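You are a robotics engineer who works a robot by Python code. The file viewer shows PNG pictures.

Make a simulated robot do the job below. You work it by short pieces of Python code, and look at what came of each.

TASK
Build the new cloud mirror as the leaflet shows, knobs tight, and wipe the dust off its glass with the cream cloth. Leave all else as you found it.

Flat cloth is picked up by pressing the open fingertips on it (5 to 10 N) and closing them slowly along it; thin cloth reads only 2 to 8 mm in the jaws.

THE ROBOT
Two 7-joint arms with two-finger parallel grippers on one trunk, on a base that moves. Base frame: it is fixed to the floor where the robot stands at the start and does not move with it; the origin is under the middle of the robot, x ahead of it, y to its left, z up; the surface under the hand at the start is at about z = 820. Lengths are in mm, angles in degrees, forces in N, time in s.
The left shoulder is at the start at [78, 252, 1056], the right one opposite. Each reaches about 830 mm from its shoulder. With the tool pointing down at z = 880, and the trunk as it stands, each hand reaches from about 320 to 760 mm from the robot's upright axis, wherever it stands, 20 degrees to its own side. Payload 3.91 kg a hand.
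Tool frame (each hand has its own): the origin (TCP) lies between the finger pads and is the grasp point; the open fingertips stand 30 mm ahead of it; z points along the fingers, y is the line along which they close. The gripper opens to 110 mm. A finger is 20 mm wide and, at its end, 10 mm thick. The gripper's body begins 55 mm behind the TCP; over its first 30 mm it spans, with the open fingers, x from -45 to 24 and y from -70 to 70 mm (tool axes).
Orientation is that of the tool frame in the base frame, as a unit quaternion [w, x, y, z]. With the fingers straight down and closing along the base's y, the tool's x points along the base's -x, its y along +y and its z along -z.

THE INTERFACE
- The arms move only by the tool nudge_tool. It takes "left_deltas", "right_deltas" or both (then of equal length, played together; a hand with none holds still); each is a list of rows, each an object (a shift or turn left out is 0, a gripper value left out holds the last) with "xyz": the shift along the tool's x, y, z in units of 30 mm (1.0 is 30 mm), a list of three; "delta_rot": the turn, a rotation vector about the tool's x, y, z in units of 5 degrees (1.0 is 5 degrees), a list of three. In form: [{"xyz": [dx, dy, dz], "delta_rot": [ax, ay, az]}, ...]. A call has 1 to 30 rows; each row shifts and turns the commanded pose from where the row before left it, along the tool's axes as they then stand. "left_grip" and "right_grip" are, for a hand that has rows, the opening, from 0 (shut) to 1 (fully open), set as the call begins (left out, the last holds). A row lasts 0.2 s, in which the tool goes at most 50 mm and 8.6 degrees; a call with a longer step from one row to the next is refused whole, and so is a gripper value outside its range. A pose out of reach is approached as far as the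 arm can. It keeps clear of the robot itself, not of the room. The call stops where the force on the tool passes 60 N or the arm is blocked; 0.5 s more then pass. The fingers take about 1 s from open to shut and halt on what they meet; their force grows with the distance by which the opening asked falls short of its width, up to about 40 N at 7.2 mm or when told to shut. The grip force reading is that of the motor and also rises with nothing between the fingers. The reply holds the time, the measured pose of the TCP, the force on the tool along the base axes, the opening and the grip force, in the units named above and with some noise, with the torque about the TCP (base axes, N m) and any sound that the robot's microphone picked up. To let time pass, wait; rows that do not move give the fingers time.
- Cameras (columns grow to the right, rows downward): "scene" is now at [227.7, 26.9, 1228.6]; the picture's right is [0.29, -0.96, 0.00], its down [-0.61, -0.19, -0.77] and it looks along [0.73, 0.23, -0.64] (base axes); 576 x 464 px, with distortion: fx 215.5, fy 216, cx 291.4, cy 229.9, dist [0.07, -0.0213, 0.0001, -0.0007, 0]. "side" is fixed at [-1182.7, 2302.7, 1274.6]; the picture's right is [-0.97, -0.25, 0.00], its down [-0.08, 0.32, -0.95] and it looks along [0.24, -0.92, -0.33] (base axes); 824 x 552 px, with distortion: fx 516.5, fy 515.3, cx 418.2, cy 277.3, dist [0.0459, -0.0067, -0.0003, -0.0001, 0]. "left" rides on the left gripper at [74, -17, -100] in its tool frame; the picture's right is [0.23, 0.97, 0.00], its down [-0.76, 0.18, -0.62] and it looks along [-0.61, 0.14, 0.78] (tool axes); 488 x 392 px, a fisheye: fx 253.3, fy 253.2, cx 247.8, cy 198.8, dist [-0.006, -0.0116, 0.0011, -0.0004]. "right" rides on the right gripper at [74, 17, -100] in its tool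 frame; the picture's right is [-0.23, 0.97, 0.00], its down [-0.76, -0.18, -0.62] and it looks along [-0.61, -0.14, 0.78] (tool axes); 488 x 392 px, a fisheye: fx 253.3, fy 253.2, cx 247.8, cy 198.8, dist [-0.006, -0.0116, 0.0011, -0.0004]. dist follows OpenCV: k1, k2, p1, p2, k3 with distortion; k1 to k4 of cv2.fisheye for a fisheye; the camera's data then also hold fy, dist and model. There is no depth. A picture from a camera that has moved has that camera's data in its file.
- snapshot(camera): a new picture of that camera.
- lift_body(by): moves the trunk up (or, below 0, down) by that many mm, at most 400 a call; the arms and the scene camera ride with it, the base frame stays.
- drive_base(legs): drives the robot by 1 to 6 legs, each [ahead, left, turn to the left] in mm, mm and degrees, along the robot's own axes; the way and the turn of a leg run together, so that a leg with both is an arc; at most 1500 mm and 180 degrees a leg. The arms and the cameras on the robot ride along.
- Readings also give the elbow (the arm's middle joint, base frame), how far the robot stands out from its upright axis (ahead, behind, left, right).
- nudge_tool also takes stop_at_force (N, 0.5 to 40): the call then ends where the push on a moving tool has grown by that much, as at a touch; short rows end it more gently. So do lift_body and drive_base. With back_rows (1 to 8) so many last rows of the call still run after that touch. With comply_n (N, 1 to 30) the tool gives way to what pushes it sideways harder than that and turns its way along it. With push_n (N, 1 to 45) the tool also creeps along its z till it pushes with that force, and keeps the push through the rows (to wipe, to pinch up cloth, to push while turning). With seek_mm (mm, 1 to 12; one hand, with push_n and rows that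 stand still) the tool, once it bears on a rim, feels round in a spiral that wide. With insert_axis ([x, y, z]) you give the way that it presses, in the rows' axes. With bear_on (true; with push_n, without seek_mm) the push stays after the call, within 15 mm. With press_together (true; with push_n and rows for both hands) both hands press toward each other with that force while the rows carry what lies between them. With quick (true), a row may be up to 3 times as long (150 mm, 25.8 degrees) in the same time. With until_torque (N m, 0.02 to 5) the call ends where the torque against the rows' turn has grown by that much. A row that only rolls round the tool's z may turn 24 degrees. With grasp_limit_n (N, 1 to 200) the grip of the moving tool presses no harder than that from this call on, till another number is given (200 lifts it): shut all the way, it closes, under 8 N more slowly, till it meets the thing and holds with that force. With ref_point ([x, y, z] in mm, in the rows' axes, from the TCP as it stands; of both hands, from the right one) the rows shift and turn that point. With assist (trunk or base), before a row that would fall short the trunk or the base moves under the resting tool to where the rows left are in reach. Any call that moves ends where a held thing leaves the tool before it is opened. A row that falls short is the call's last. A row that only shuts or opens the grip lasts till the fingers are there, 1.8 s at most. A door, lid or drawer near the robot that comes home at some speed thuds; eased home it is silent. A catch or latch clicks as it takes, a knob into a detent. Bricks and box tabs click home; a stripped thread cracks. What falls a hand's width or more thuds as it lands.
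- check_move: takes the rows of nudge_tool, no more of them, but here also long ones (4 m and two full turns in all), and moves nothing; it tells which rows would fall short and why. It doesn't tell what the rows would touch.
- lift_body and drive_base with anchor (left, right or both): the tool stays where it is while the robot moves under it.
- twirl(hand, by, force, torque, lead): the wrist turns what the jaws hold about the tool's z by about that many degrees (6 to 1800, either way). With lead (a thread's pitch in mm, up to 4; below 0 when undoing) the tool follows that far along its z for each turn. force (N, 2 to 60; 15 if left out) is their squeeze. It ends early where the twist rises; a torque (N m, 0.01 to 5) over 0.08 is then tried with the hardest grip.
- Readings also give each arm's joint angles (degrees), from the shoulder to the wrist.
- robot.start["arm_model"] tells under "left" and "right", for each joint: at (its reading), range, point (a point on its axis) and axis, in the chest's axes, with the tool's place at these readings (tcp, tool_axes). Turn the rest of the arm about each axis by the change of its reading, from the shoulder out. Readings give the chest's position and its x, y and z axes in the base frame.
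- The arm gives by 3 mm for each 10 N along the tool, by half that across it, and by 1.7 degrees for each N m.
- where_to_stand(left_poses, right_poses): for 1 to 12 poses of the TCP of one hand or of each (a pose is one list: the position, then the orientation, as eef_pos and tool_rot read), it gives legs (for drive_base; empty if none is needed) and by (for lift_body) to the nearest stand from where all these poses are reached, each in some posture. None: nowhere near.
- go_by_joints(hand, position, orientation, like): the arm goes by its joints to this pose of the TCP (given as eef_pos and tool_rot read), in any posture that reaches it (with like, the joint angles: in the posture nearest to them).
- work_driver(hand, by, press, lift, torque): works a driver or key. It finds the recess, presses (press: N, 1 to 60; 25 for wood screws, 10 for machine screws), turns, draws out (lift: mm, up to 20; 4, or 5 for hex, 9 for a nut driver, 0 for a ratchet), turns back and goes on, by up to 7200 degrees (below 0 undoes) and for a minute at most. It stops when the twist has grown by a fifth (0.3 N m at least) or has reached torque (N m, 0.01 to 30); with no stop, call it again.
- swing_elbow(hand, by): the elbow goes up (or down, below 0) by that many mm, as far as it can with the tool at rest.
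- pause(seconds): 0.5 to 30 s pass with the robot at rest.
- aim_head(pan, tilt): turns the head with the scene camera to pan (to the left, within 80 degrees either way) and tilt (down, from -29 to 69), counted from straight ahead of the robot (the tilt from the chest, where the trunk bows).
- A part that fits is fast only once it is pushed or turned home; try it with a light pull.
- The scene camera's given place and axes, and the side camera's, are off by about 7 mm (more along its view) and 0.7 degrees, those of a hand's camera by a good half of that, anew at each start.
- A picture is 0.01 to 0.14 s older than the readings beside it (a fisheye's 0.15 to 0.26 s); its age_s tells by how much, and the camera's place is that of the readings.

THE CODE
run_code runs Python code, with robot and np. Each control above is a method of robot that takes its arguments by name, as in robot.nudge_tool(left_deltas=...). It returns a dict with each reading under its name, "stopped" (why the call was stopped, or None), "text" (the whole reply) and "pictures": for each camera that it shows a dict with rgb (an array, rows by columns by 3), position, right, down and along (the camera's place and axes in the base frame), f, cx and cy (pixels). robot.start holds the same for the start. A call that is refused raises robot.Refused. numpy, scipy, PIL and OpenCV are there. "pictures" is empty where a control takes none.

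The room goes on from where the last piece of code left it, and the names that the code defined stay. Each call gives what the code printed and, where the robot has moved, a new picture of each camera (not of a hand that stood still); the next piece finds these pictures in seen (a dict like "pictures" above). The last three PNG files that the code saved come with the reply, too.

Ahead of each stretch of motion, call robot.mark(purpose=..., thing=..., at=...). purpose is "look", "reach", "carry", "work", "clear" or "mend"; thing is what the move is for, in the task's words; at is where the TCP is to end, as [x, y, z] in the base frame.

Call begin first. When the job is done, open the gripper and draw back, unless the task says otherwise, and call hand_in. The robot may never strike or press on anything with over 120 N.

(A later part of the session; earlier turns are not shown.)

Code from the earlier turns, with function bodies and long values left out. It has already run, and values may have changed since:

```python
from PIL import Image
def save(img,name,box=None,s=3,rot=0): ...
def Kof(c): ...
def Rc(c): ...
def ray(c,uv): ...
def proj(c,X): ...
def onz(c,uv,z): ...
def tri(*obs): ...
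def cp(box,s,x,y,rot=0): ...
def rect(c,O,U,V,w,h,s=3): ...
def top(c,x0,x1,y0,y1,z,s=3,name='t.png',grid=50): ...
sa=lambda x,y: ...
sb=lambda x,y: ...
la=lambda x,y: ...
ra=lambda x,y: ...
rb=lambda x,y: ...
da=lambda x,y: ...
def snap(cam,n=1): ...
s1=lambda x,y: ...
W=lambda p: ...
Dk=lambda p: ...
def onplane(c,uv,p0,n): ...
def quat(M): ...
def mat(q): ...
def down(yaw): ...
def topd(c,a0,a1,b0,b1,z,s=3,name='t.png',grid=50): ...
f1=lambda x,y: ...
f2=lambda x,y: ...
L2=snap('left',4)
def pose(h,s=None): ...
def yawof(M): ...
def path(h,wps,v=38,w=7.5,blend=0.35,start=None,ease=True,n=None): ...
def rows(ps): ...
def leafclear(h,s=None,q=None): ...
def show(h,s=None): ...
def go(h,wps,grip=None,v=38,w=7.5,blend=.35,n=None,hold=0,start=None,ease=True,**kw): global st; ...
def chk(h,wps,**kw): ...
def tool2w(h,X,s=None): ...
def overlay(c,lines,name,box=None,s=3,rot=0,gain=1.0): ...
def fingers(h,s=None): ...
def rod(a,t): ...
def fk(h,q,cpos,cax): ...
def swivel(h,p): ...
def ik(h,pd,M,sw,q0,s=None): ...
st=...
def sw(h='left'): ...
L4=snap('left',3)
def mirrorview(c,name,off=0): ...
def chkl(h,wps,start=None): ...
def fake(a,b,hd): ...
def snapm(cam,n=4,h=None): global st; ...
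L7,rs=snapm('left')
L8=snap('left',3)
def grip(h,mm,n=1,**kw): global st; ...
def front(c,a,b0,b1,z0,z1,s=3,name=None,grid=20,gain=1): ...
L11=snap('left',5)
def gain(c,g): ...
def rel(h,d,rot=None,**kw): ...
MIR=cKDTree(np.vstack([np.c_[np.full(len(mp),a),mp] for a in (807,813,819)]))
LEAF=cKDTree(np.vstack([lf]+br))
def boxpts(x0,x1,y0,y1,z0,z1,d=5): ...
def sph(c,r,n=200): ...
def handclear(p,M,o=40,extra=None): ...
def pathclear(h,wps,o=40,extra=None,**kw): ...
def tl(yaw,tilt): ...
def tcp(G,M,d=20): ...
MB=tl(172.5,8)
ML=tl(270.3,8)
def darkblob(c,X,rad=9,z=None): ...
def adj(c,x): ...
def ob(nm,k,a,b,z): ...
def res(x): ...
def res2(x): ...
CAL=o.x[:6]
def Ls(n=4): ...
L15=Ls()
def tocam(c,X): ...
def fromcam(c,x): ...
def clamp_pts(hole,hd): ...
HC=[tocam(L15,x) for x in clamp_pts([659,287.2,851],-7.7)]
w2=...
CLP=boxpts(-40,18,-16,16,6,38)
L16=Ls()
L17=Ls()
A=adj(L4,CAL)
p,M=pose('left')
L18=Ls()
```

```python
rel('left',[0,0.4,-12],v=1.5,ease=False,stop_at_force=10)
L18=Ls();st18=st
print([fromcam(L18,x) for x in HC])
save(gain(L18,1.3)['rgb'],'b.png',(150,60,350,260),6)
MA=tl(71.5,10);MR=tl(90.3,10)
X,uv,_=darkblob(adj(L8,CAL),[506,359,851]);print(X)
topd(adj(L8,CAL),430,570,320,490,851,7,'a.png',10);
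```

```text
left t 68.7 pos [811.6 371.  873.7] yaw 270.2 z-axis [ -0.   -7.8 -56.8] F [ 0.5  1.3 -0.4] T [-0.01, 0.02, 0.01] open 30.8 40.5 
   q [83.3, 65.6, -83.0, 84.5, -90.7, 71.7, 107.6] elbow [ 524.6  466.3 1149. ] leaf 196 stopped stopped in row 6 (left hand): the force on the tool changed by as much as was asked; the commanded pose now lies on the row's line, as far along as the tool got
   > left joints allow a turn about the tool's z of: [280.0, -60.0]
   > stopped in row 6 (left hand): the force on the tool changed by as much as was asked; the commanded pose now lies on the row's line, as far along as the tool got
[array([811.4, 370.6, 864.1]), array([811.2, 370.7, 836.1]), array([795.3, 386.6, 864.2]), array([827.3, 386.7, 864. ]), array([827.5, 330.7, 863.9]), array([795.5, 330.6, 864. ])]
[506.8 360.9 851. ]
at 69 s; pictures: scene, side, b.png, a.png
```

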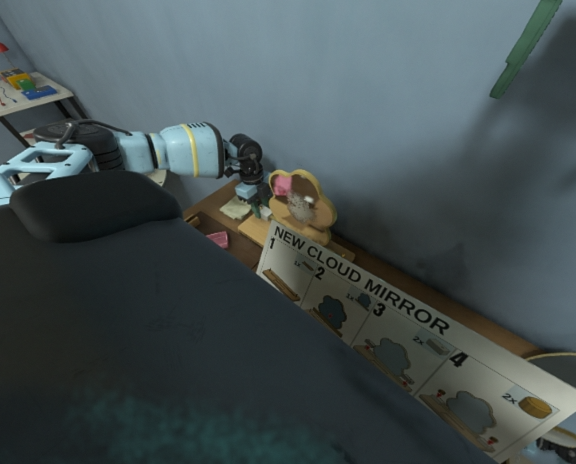

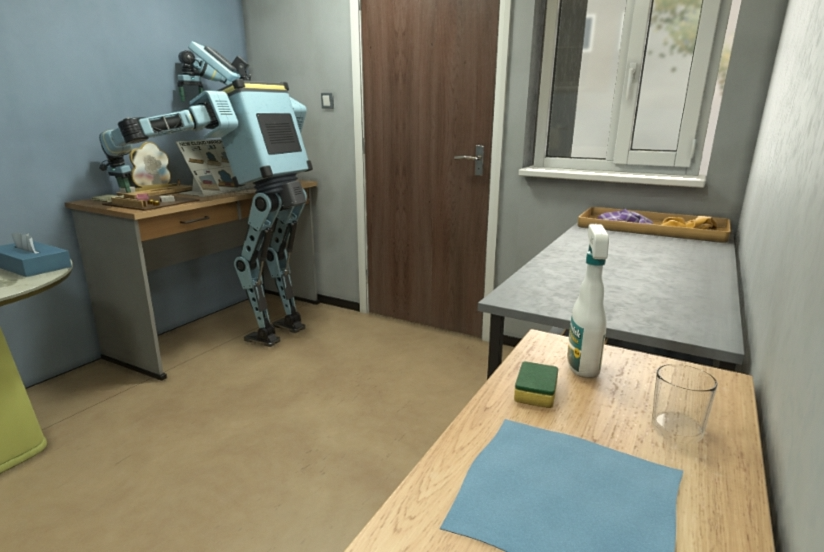

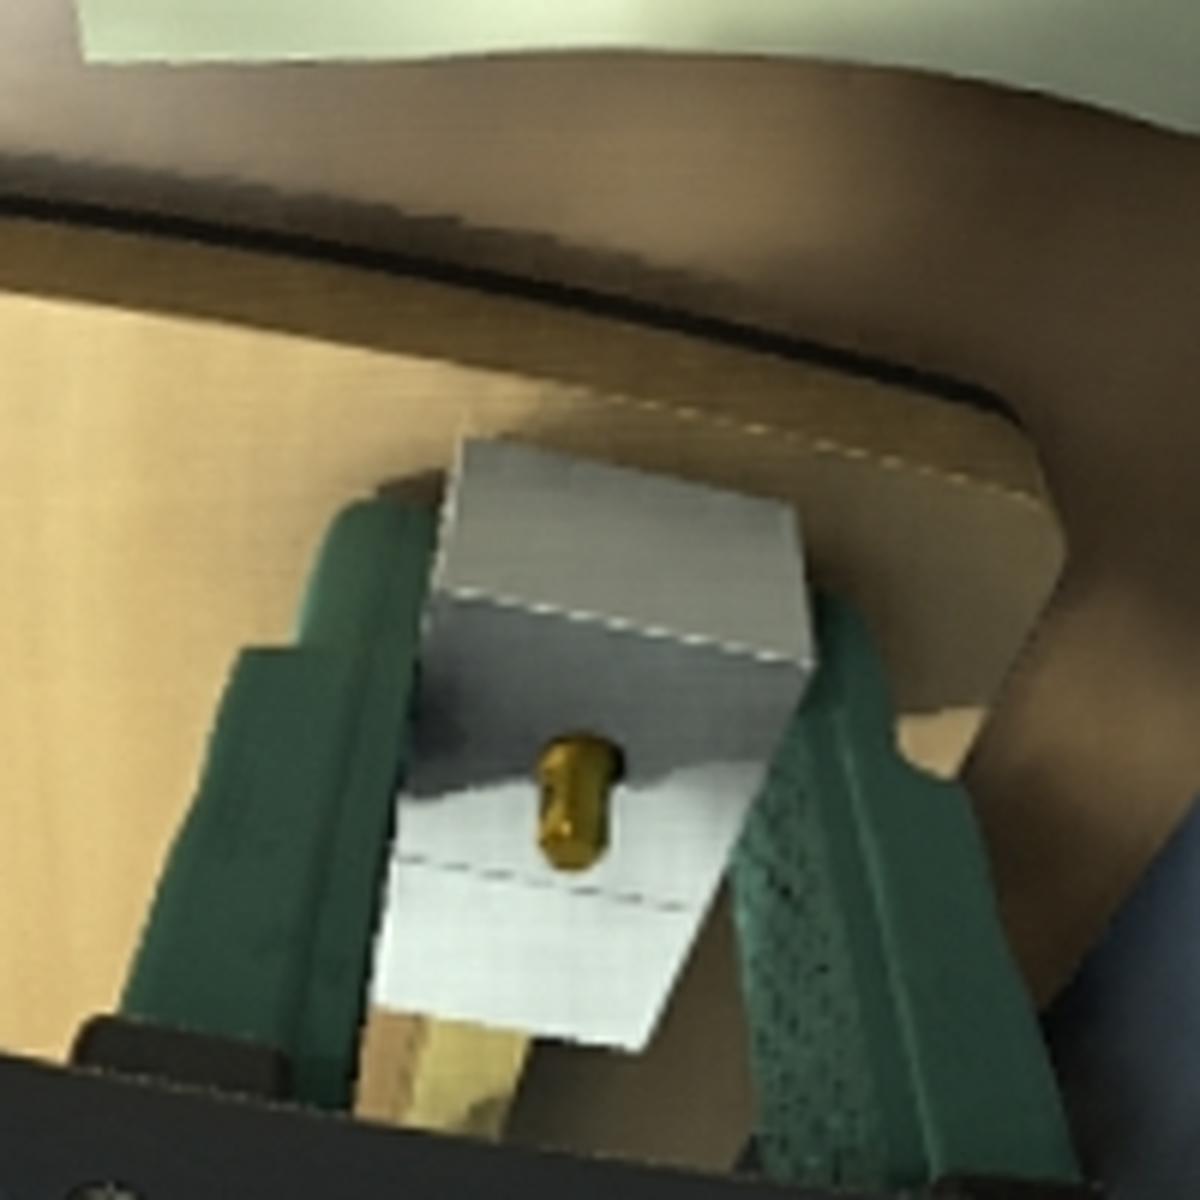

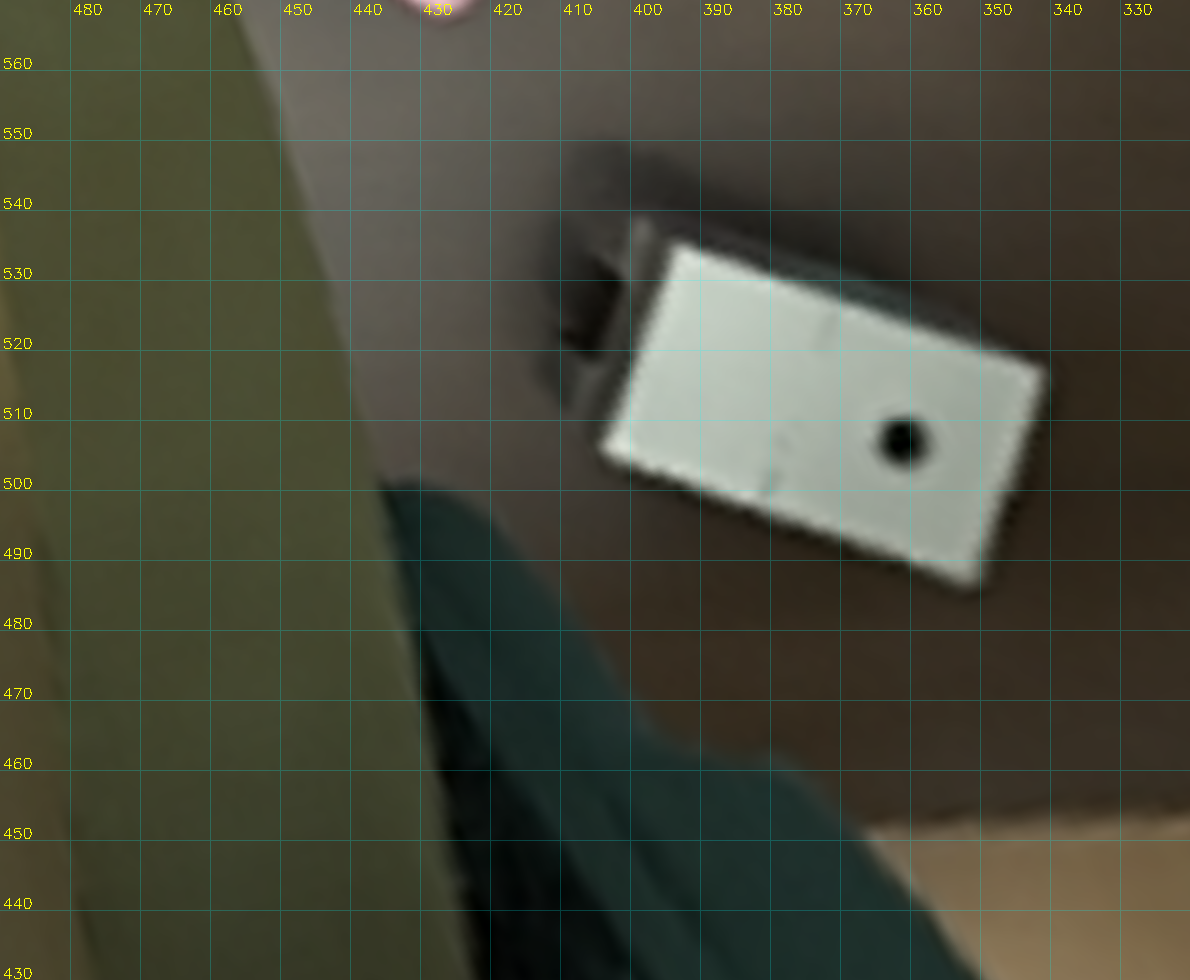

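```python
robot.mark(purpose='clear',thing='first clamp',at=list(W([811.5,371,919])))
grip('left',54,1)
st=robot.lift_body(by=44);show('left');show('right');print(st['chest position'],st['chest axes'],st['trunk travel left (down, up)'])
L19=Ls();st19=st
topd(gain(L19,1.3),770,850,320,410,865,11,'a.png',10)
MA=tl(71,10);MR=tl(90.3,10)
uA=np.array([np.cos(np.radians(-109)),np.sin(np.radians(-109)),0]);GA=np.array([506.6,360.4,841.5])
w3=[(tcp([765,415,925],tl(255,8)),tl(255,8)),(tcp([630,440,940],tl(180,8)),tl(180,8)),(tcp([540,420,915],tl(105,9)),tl(105,9)),(tcp(GA-22*uA+[0,0,45],MA),MA)]
pathclear('left',w3,o=54,w=8.2)
w4=[(tcp(GA-25*uA+[0,0,50],MA),MA),(tcp([610,400,990],tl(78,10)),tl(78,10)),(tcp([720,300,1085],tl(86,10)),tl(86,10)),(tcp([750,140,1090],MR),MR),(tcp([808,50,1050],MR),MR),(tcp([812,56,920],MR),MR)]
chkl('left',w3+[(tcp(GA,MA),MA)]+w4+[(tcp([812,68,857],MR),MR)])
for s_ in (95,85,75,65):
    q,ok,m=ik('left',tcp([812,68,857],MR),MR,s_,np.array([101,30,-106,95,-95,71,-25.]));print(s_,q,ok,leafclear('left',q=q))
```

```text
left t 69.2 pos [811.2 371.  873.5] yaw 270.3 z-axis [  0.   -7.8 -56.8] F [-1.4  0.5  1.5] T [-0.01, -0.02, 0.05] open 53.8 0.0 
   q [83.2, 65.6, -83.0, 84.6, -90.7, 71.6, 107.7] elbow [ 524.6  466.3 1149. ] leaf 196 stopped None
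   > left joints allow a turn about the tool's z of: [280.0, -60.0]
left t 70.4 pos [812.4 372.6 915.2] yaw 270.2 z-axis [  0.2  -8.  -56.7] F [ 0.2 -0.4  0.1] T [0.0, 0.03, -0.01] open 53.6 0.0 
   q [62.6, 58.0, -63.8, 75.5, -98.3, 79.7, 103.6] elbow [ 510.9  446.7 1155.4] leaf 191 stopped None
right t 70.4 pos [ 814.3  -90.6 1347.5] yaw 0.1 z-axis [  0.1  -0.1 -57.3] F [-0.7  0.6  1.1] T [-0.0, -0.03, 0.03] open 110.1 0.0 
   q [121.3, 1.6, -76.2, 53.3, -78.1, 115.1, -122.9] elbow [ 637.  -305.7 1399.3] leaf 252 stopped None
[292.0, -147.8, 1261.2] [[0.9618, -0.242, -0.128], [0.2439, 0.9698, -0.0002], [0.1242, -0.031, 0.9918]] [-513.0, 1.0]
rows 26 
 mirror [19, 28, 51, 63, 61, 66, 78, 89, 96, 106, 120, 136, 138, 131, 125, 122, 124, 130, 141, 156, 174, 193, 213, 220, 229, 235, 237] 
 leaflet 121 wall 30 lowest 874
every row is in reach
95 [  75.9   21.8  -91.5   79.  -113.1   85.9  -29.3] True 8
85 [  82.5   21.  -101.8   79.  -105.8   79.7  -27.1] True 20
75 [  88.7   19.3 -111.9   79.   -98.6   73.2  -25.6] True 31
65 [  94.4   16.5 -121.6   79.   -91.3   66.7  -25. ] True 41
at 70 s; pictures: scene, right, left, side, a.png
```

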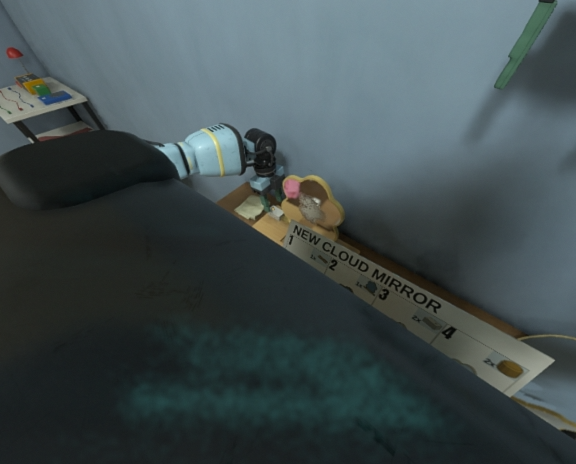

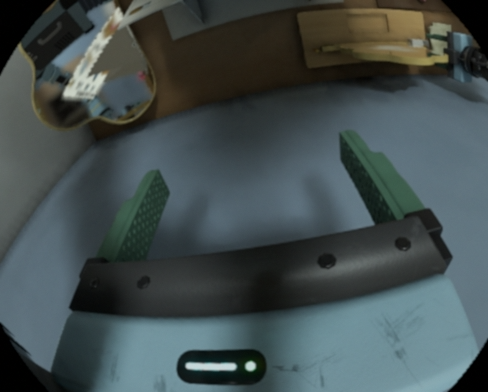

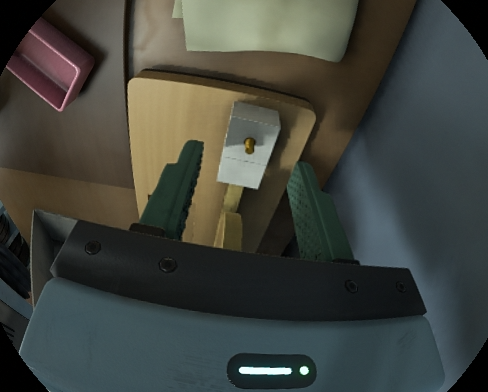

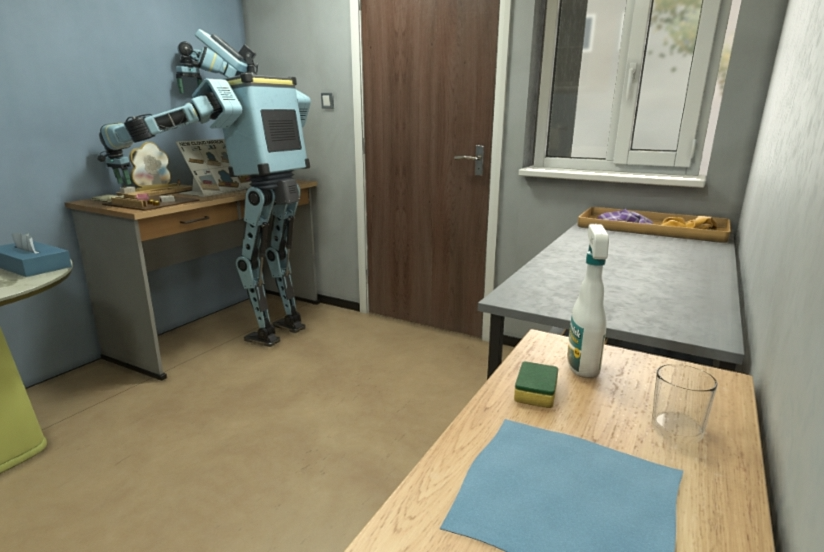

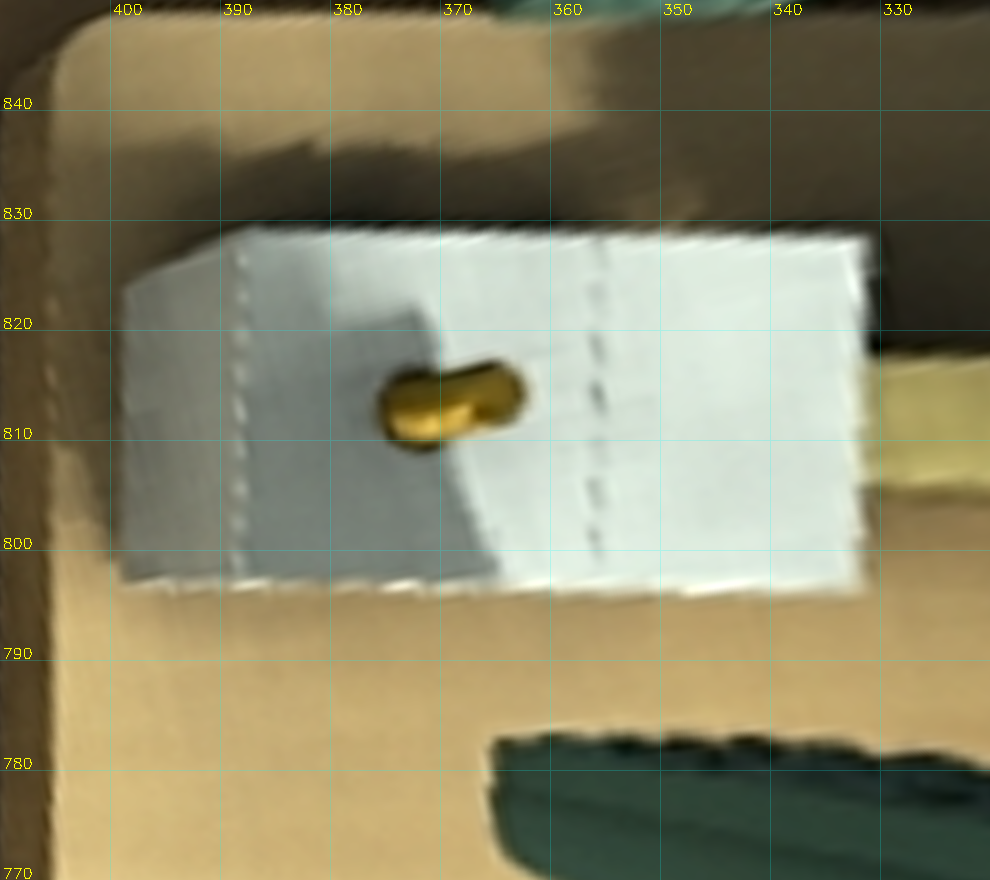

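```python
robot.mark(purpose='reach',thing='second clamp',at=list(W(tcp(GA,MA))))
go('left',w3,w=8.2,hold=3);print(sw())
L20=Ls();st20=st
print(darkblob(L20,[506.6,360.4,851],7))
topd(L20,430,570,320,490,851,7,'a.png',10);
```

```text
left t 76.3 pos [511.9 376.3 908.6] yaw 70.9 z-axis [  3.2   9.5 -56.4] F [0.8 0.5 0.8] T [-0.01, -0.0, 0.02] open 53.6 0.0 
   q [40.2, 100.5, -79.4, 138.3, -132.0, 59.6, -54.0] elbow [ 326.   510.3 1288.5] leaf 167 stopped None
   > left joints allow a turn about the tool's z of: [120.0, -230.0]
57
(array([505.9, 358.1, 851. ]), array([256.6, 108.2]), np.float64(113.33333333333334))
at 76 s; pictures: scene, left, side, a.png
```

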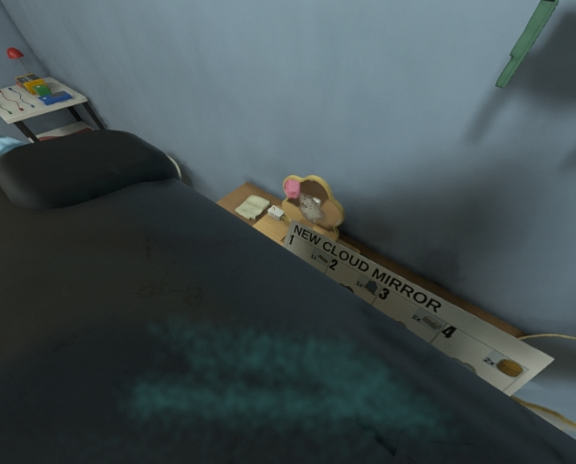

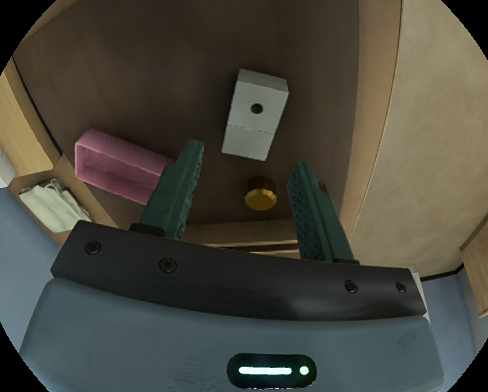

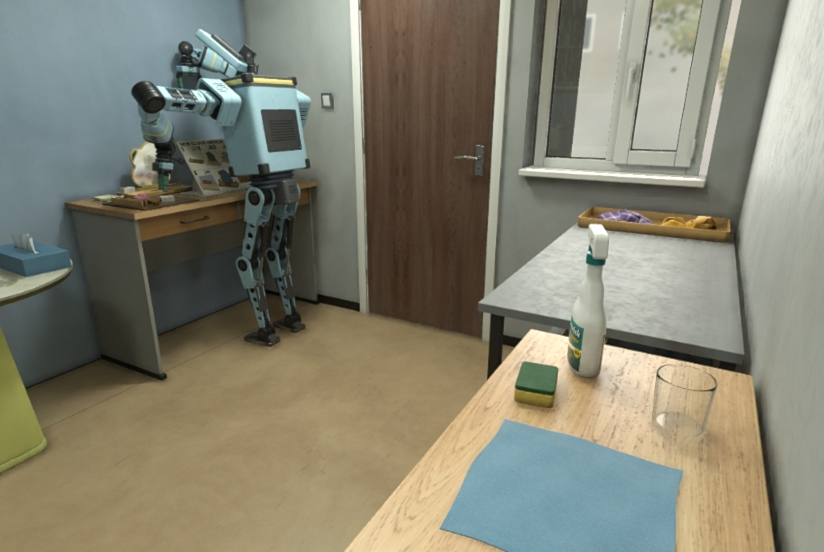

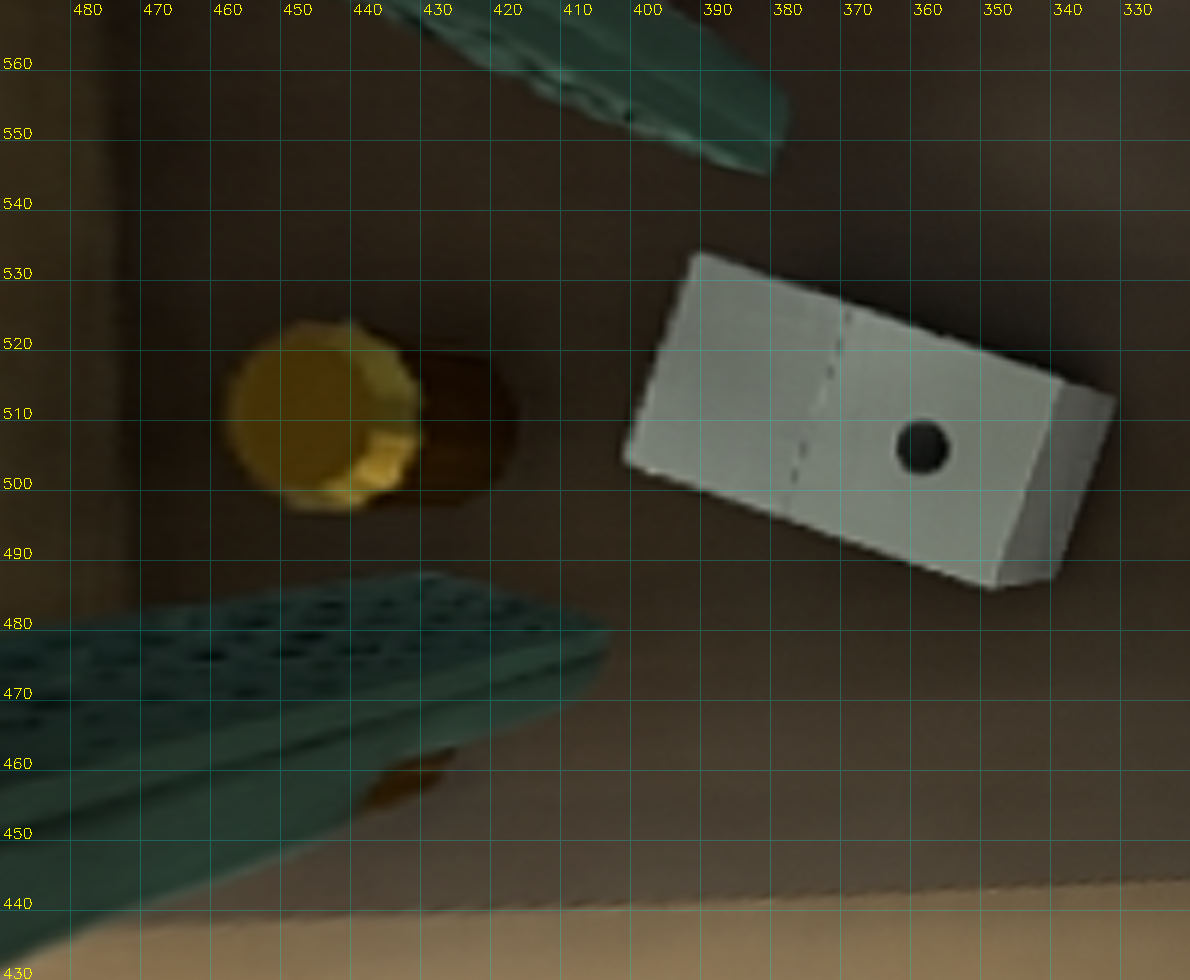

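```python
GA=np.array([506.0,358.4,841.5])
go('left',[(tcp(GA,MA),MA)],v=14)
grip('left',0,2)
L21=Ls();st21=st
XA,uv,_=darkblob(L21,[506,358,851],6);print(XA)
topd(gain(L21,1.5),470,550,320,420,851,9,'a.png',10)
w4=[(tcp(GA-25*uA+[0,0,50],MA),MA),(tcp([610,390,990],tl(78,10)),tl(78,10)),(tcp([720,290,1075],tl(86,10)),tl(86,10)),(tcp([750,120,1075],MR),MR),(tcp([808,45,1040],MR),MR),(tcp([812,54,915],MR),MR)]
pathclear('left',w4,o=32,extra=boxpts(-40,18,-16,16,6,36))
chkl('left',w4+[(tcp([812,68,857],MR),MR)])
```

```text
left t 77.7 pos [505.6 355.1 859.7] yaw 70.9 z-axis [  3.2   9.5 -56.4] F [-0.2  0.4  1.4] T [-0.01, -0.0, 0.03] open 53.6 0.1 
   q [36.4, 92.1, -83.0, 135.2, -141.8, 60.4, -46.1] elbow [ 353.2  511.7 1245.5] leaf 141 stopped None
   > left joints allow a turn about the tool's z of: [120.0, -210.0]
left t 78.7 pos [505.5 355.1 859.6] yaw 70.9 z-axis [  3.2   9.5 -56.4] F [0.2 0.4 0. ] T [-0.0, 0.01, 0.01] open 30.7 39.4 
   q [36.4, 92.1, -83.0, 135.2, -141.8, 60.4, -46.1] elbow [ 353.2  511.7 1245.5] leaf 141 stopped None
   > left joints allow a turn about the tool's z of: [120.0, -210.0]
[506.6 359.9 851. ]
rows 22 
 mirror [239, 238, 235, 214, 191, 169, 147, 126, 109, 95, 74, 61, 48, 41, 36, 42, 38, 31, 34, 26, 22, 23, 17] 
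 leaflet 49 wall 30 lowest 821
every row is in reach
at 79 s; pictures: scene, left, side, a.png
```

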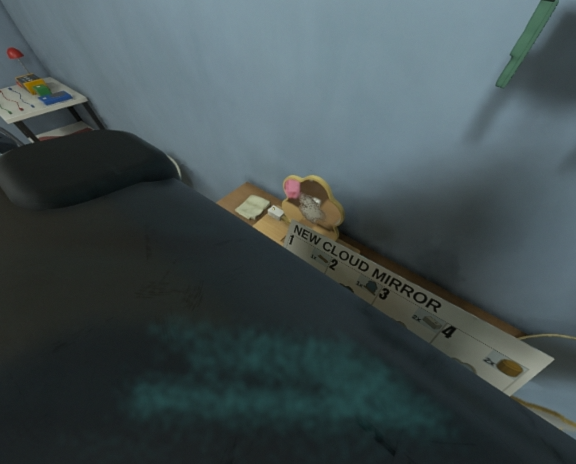

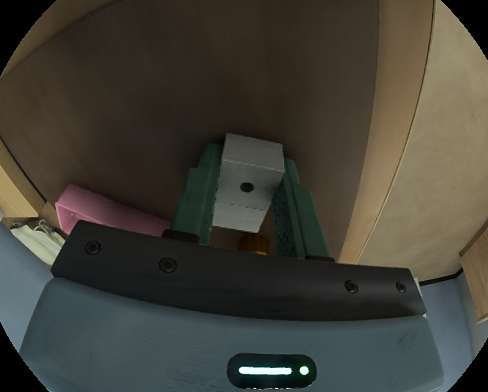

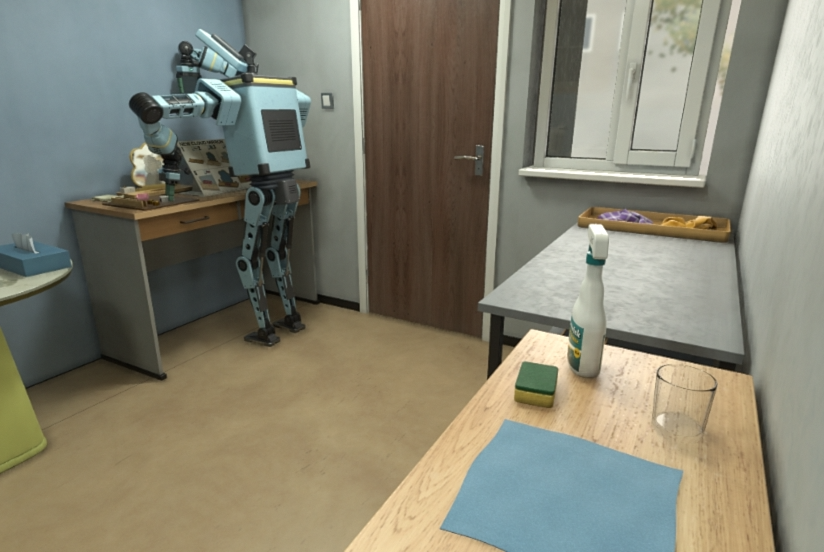

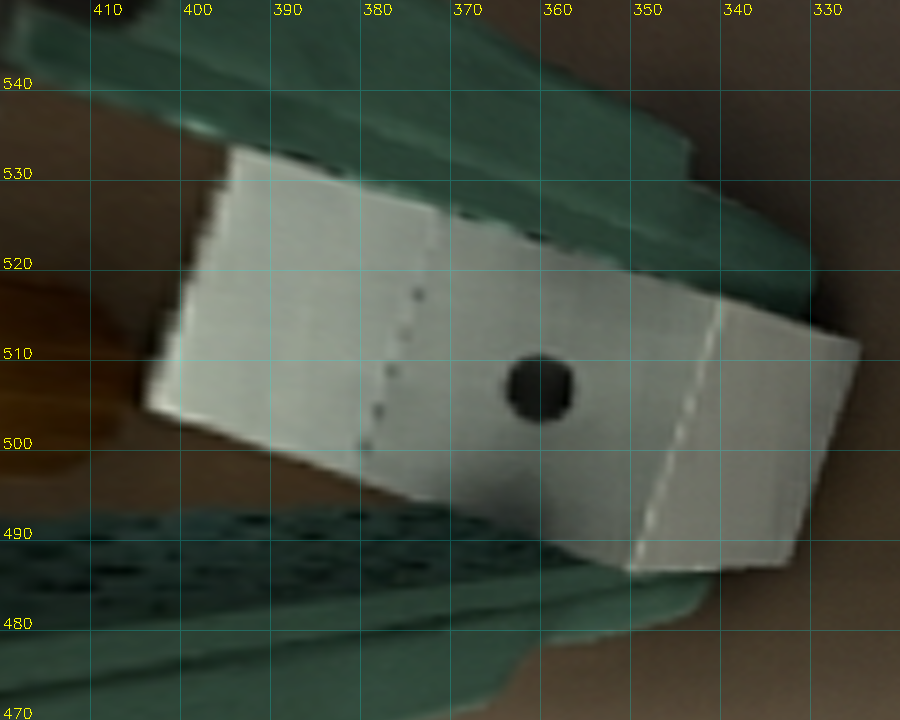

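```python
XA,uv,_=darkblob(L21,[506,359,852.3],6);print(XA)
HC=[tocam(L21,x) for x in clamp_pts(XA,-108.3)];HC[1]=tocam(L21,XA-[0,0,25])
robot.mark(purpose='carry',thing='second clamp',at=list(W(tcp([813,68,857],MR))))
w4[-1]=(tcp([812,52,960],MR),MR)
go('left',w4,v=34,hold=2);print(sw())
L22=Ls();st22=st
print([fromcam(L22,x) for x in HC],Dk(L22['position']))
topd(gain(L22,1.6),760,870,20,130,841.8,8,'a.png',10);
```

```text
[506.4 358.6 852.3]
left t 83.8 pos [812.3  48.4 980.8] yaw 90.4 z-axis [ -0.    9.8 -56.4] F [-0.4  0.2 -1.3] T [0.02, 0.03, 0.0] open 30.7 40.2 
   q [88.6, 22.6, -93.5, 86.0, -101.7, 91.7, -25.2] elbow [ 653.5  277.8 1209.3] leaf 69 stopped None
   > left joints allow a turn about the tool's z of: [140.0, -210.0]
90
[array([812.6,  52.9, 971.9]), array([812.7,  52.8, 946.9]), array([828.9,  37.2, 972. ]), array([796.9,  36.6, 971.9]), array([795.8,  92.6, 971.7]), array([827.8,  93.2, 971.8])] [ 829.7  -42.  1066.3]
at 84 s; pictures: scene, left, side, a.png
```

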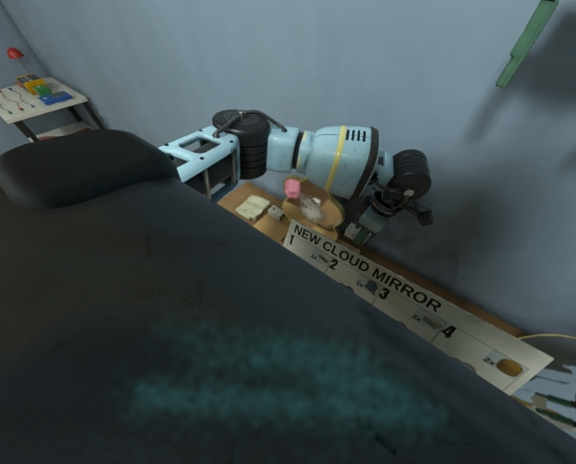

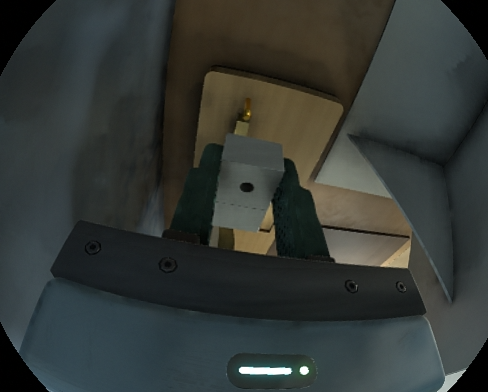

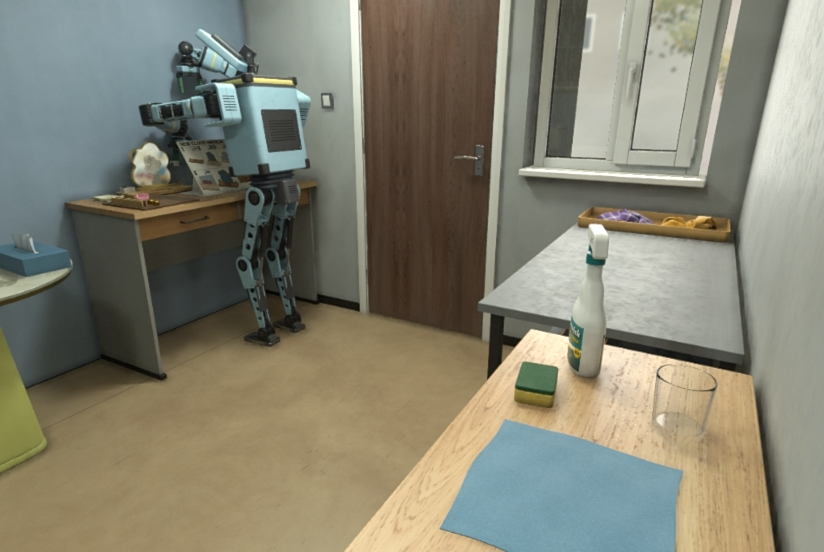

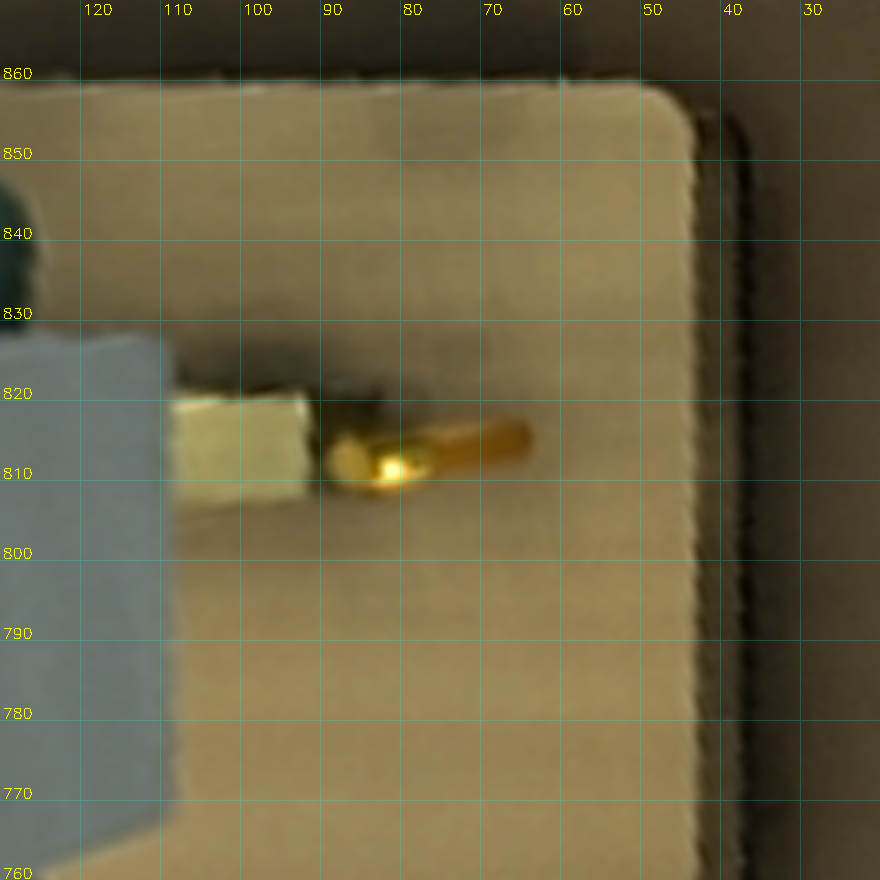

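```python
def armclear(h='left',q=None,s=None):
    s=s or st
    p,M=fk(h,s[h+'_joint angles'] if q is None else q,s['chest position'],s['chest axes']);p=Dk(p)
    t=np.linspace(.15,1,30);X=p[5]+(p[3]-p[5])*t[:,None];rad=np.interp(t,[0,.2,.5,.65,1],[50,62,55,40,55])
    return round((MIR.query(X)[0]-rad).min()),round((LEAF.query(X)[0]-rad).min())
st=robot.swing_elbow(hand='left',by=70);show('left');print(sw())
q,ok,m=ik('left',tcp([815,66,857],MR),MR,sw(),st['left_joint angles']);print(armclear(q=q))
rel('left',[2.3,12.8,-64],rot=[0,0,-0.6],v=14,hold=3);print(sw(),armclear())
L23=Ls();st23=st
print([fromcam(L23,x) for x in HC],Dk(L23['position']))
topd(gain(L23,1.6),775,855,30,110,841.8,11,'a.png',10);
```

```text
left t 85.0 pos [812.4  48.4 980.8] yaw 90.4 z-axis [ -0.    9.8 -56.4] F [ 0.2  0.  -0.7] T [0.03, 0.01, -0.01] open 30.7 40.2 
   q [104.4, 18.7, -116.5, 86.1, -85.3, 75.5, -24.1] elbow [ 662.7  257.2 1285.1] leaf 95 stopped None
67
(37, 40)
left t 86.8 pos [816.4  63.2 918.3] yaw 90.0 z-axis [  0.1   9.9 -56.4] F [-0.   0.1 -0.3] T [-0.04, -0.03, 0.01] open 30.7 39.3 
   q [97.8, 18.3, -118.8, 82.1, -89.9, 70.5, -25.6] elbow [ 662.4  257.9 1245.6] leaf 61 stopped None
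   > left joints allow a turn about the tool's z of: [140.0, -200.0]
67 (64, 61)
[array([815.1,  65.8, 908.4]), array([815. ,  65.7, 883.4]), array([831.3,  50. , 908.4]), array([799.3,  49.6, 908.5]), array([798.6, 105.6, 908.3]), array([830.6, 106. , 908.2])] [ 831.9  -29.2 1002.7]
at 87 s; pictures: scene, left, side, a.png
```

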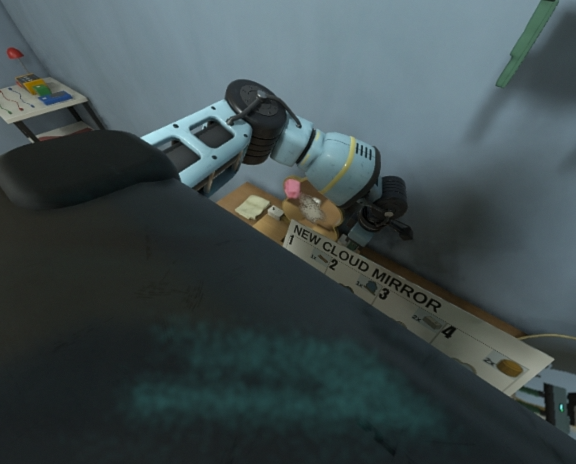

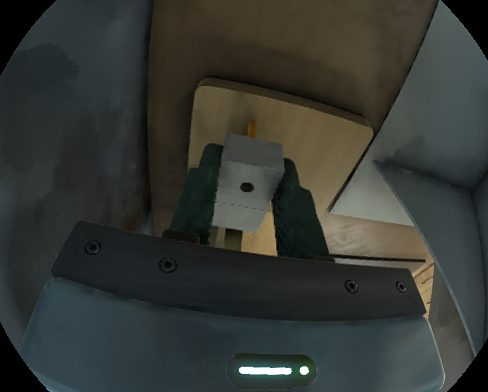

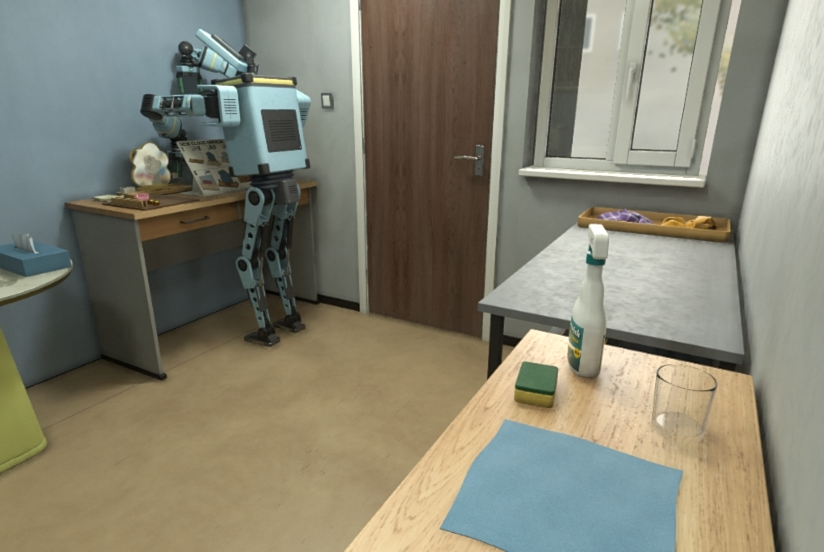

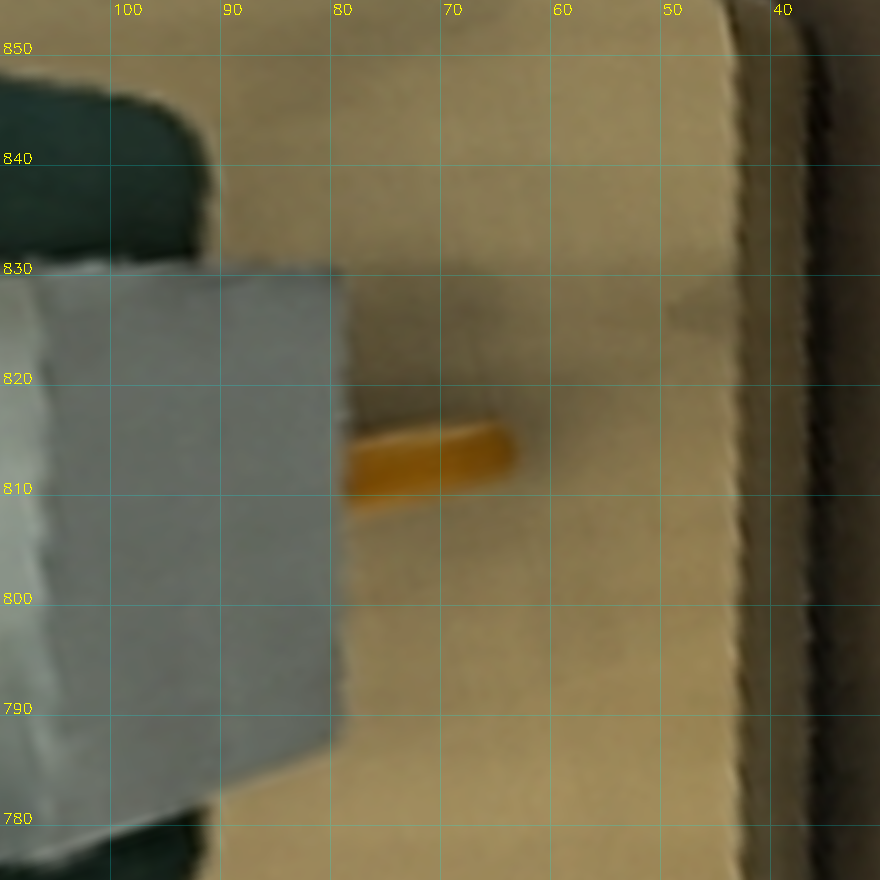

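```python
p,M=pose('left')
go('left',[(p+[-1.0,0,-4],M),(p+[-1.0,0,-52],M)],v=3.5,ease=False,stop_at_force=8)
L24=Ls();st24=st
print([fromcam(L24,x) for x in HC],armclear())
save(gain(L24,1.6)['rgb'],'b.png',(150,60,350,260),6)
Image.fromarray(np.hstack([topd(gain(c,g),430,540,420,490,847,5.4,None,10) for c,g in ((adj(L7,CAL),.9),(adj(L11,CAL),1.3),(adj(L2,CAL),1.3),(L20,1.8))])).save('a.png')
save(gain(L20,2.4)['rgb'],'c.png',(230,165,290,220),14)
```

```text
left t 90.3 pos [814.6  61.9 873.4] yaw 90.0 z-axis [  0.1   9.9 -56.4] F [-1.1 -0.2 -0.1] T [0.01, -0.02, -0.05] open 30.7 40.5 
   q [93.9, 16.1, -121.2, 77.9, -91.4, 66.7, -25.8] elbow [ 665.   246.5 1221.9] leaf 40 stopped stopped in row 15 (left hand): the force on the tool changed by as much as was asked; the commanded pose now lies on the row's line, as far along as the tool got
   > left joints allow a turn about the tool's z of: [140.0, -200.0]
   > stopped in row 15 (left hand): the force on the tool changed by as much as was asked; the commanded pose now lies on the row's line, as far along as the tool got
[array([813.8,  65.4, 865.6]), array([813.8,  65.3, 840.6]), array([830. ,  49.6, 865.6]), array([798. ,  49.2, 865.6]), array([797.3, 105.2, 865.5]), array([829.3, 105.6, 865.5])] (37, 40)
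at 90 s; pictures: scene, left, side, b.png, a.png, c.png
```

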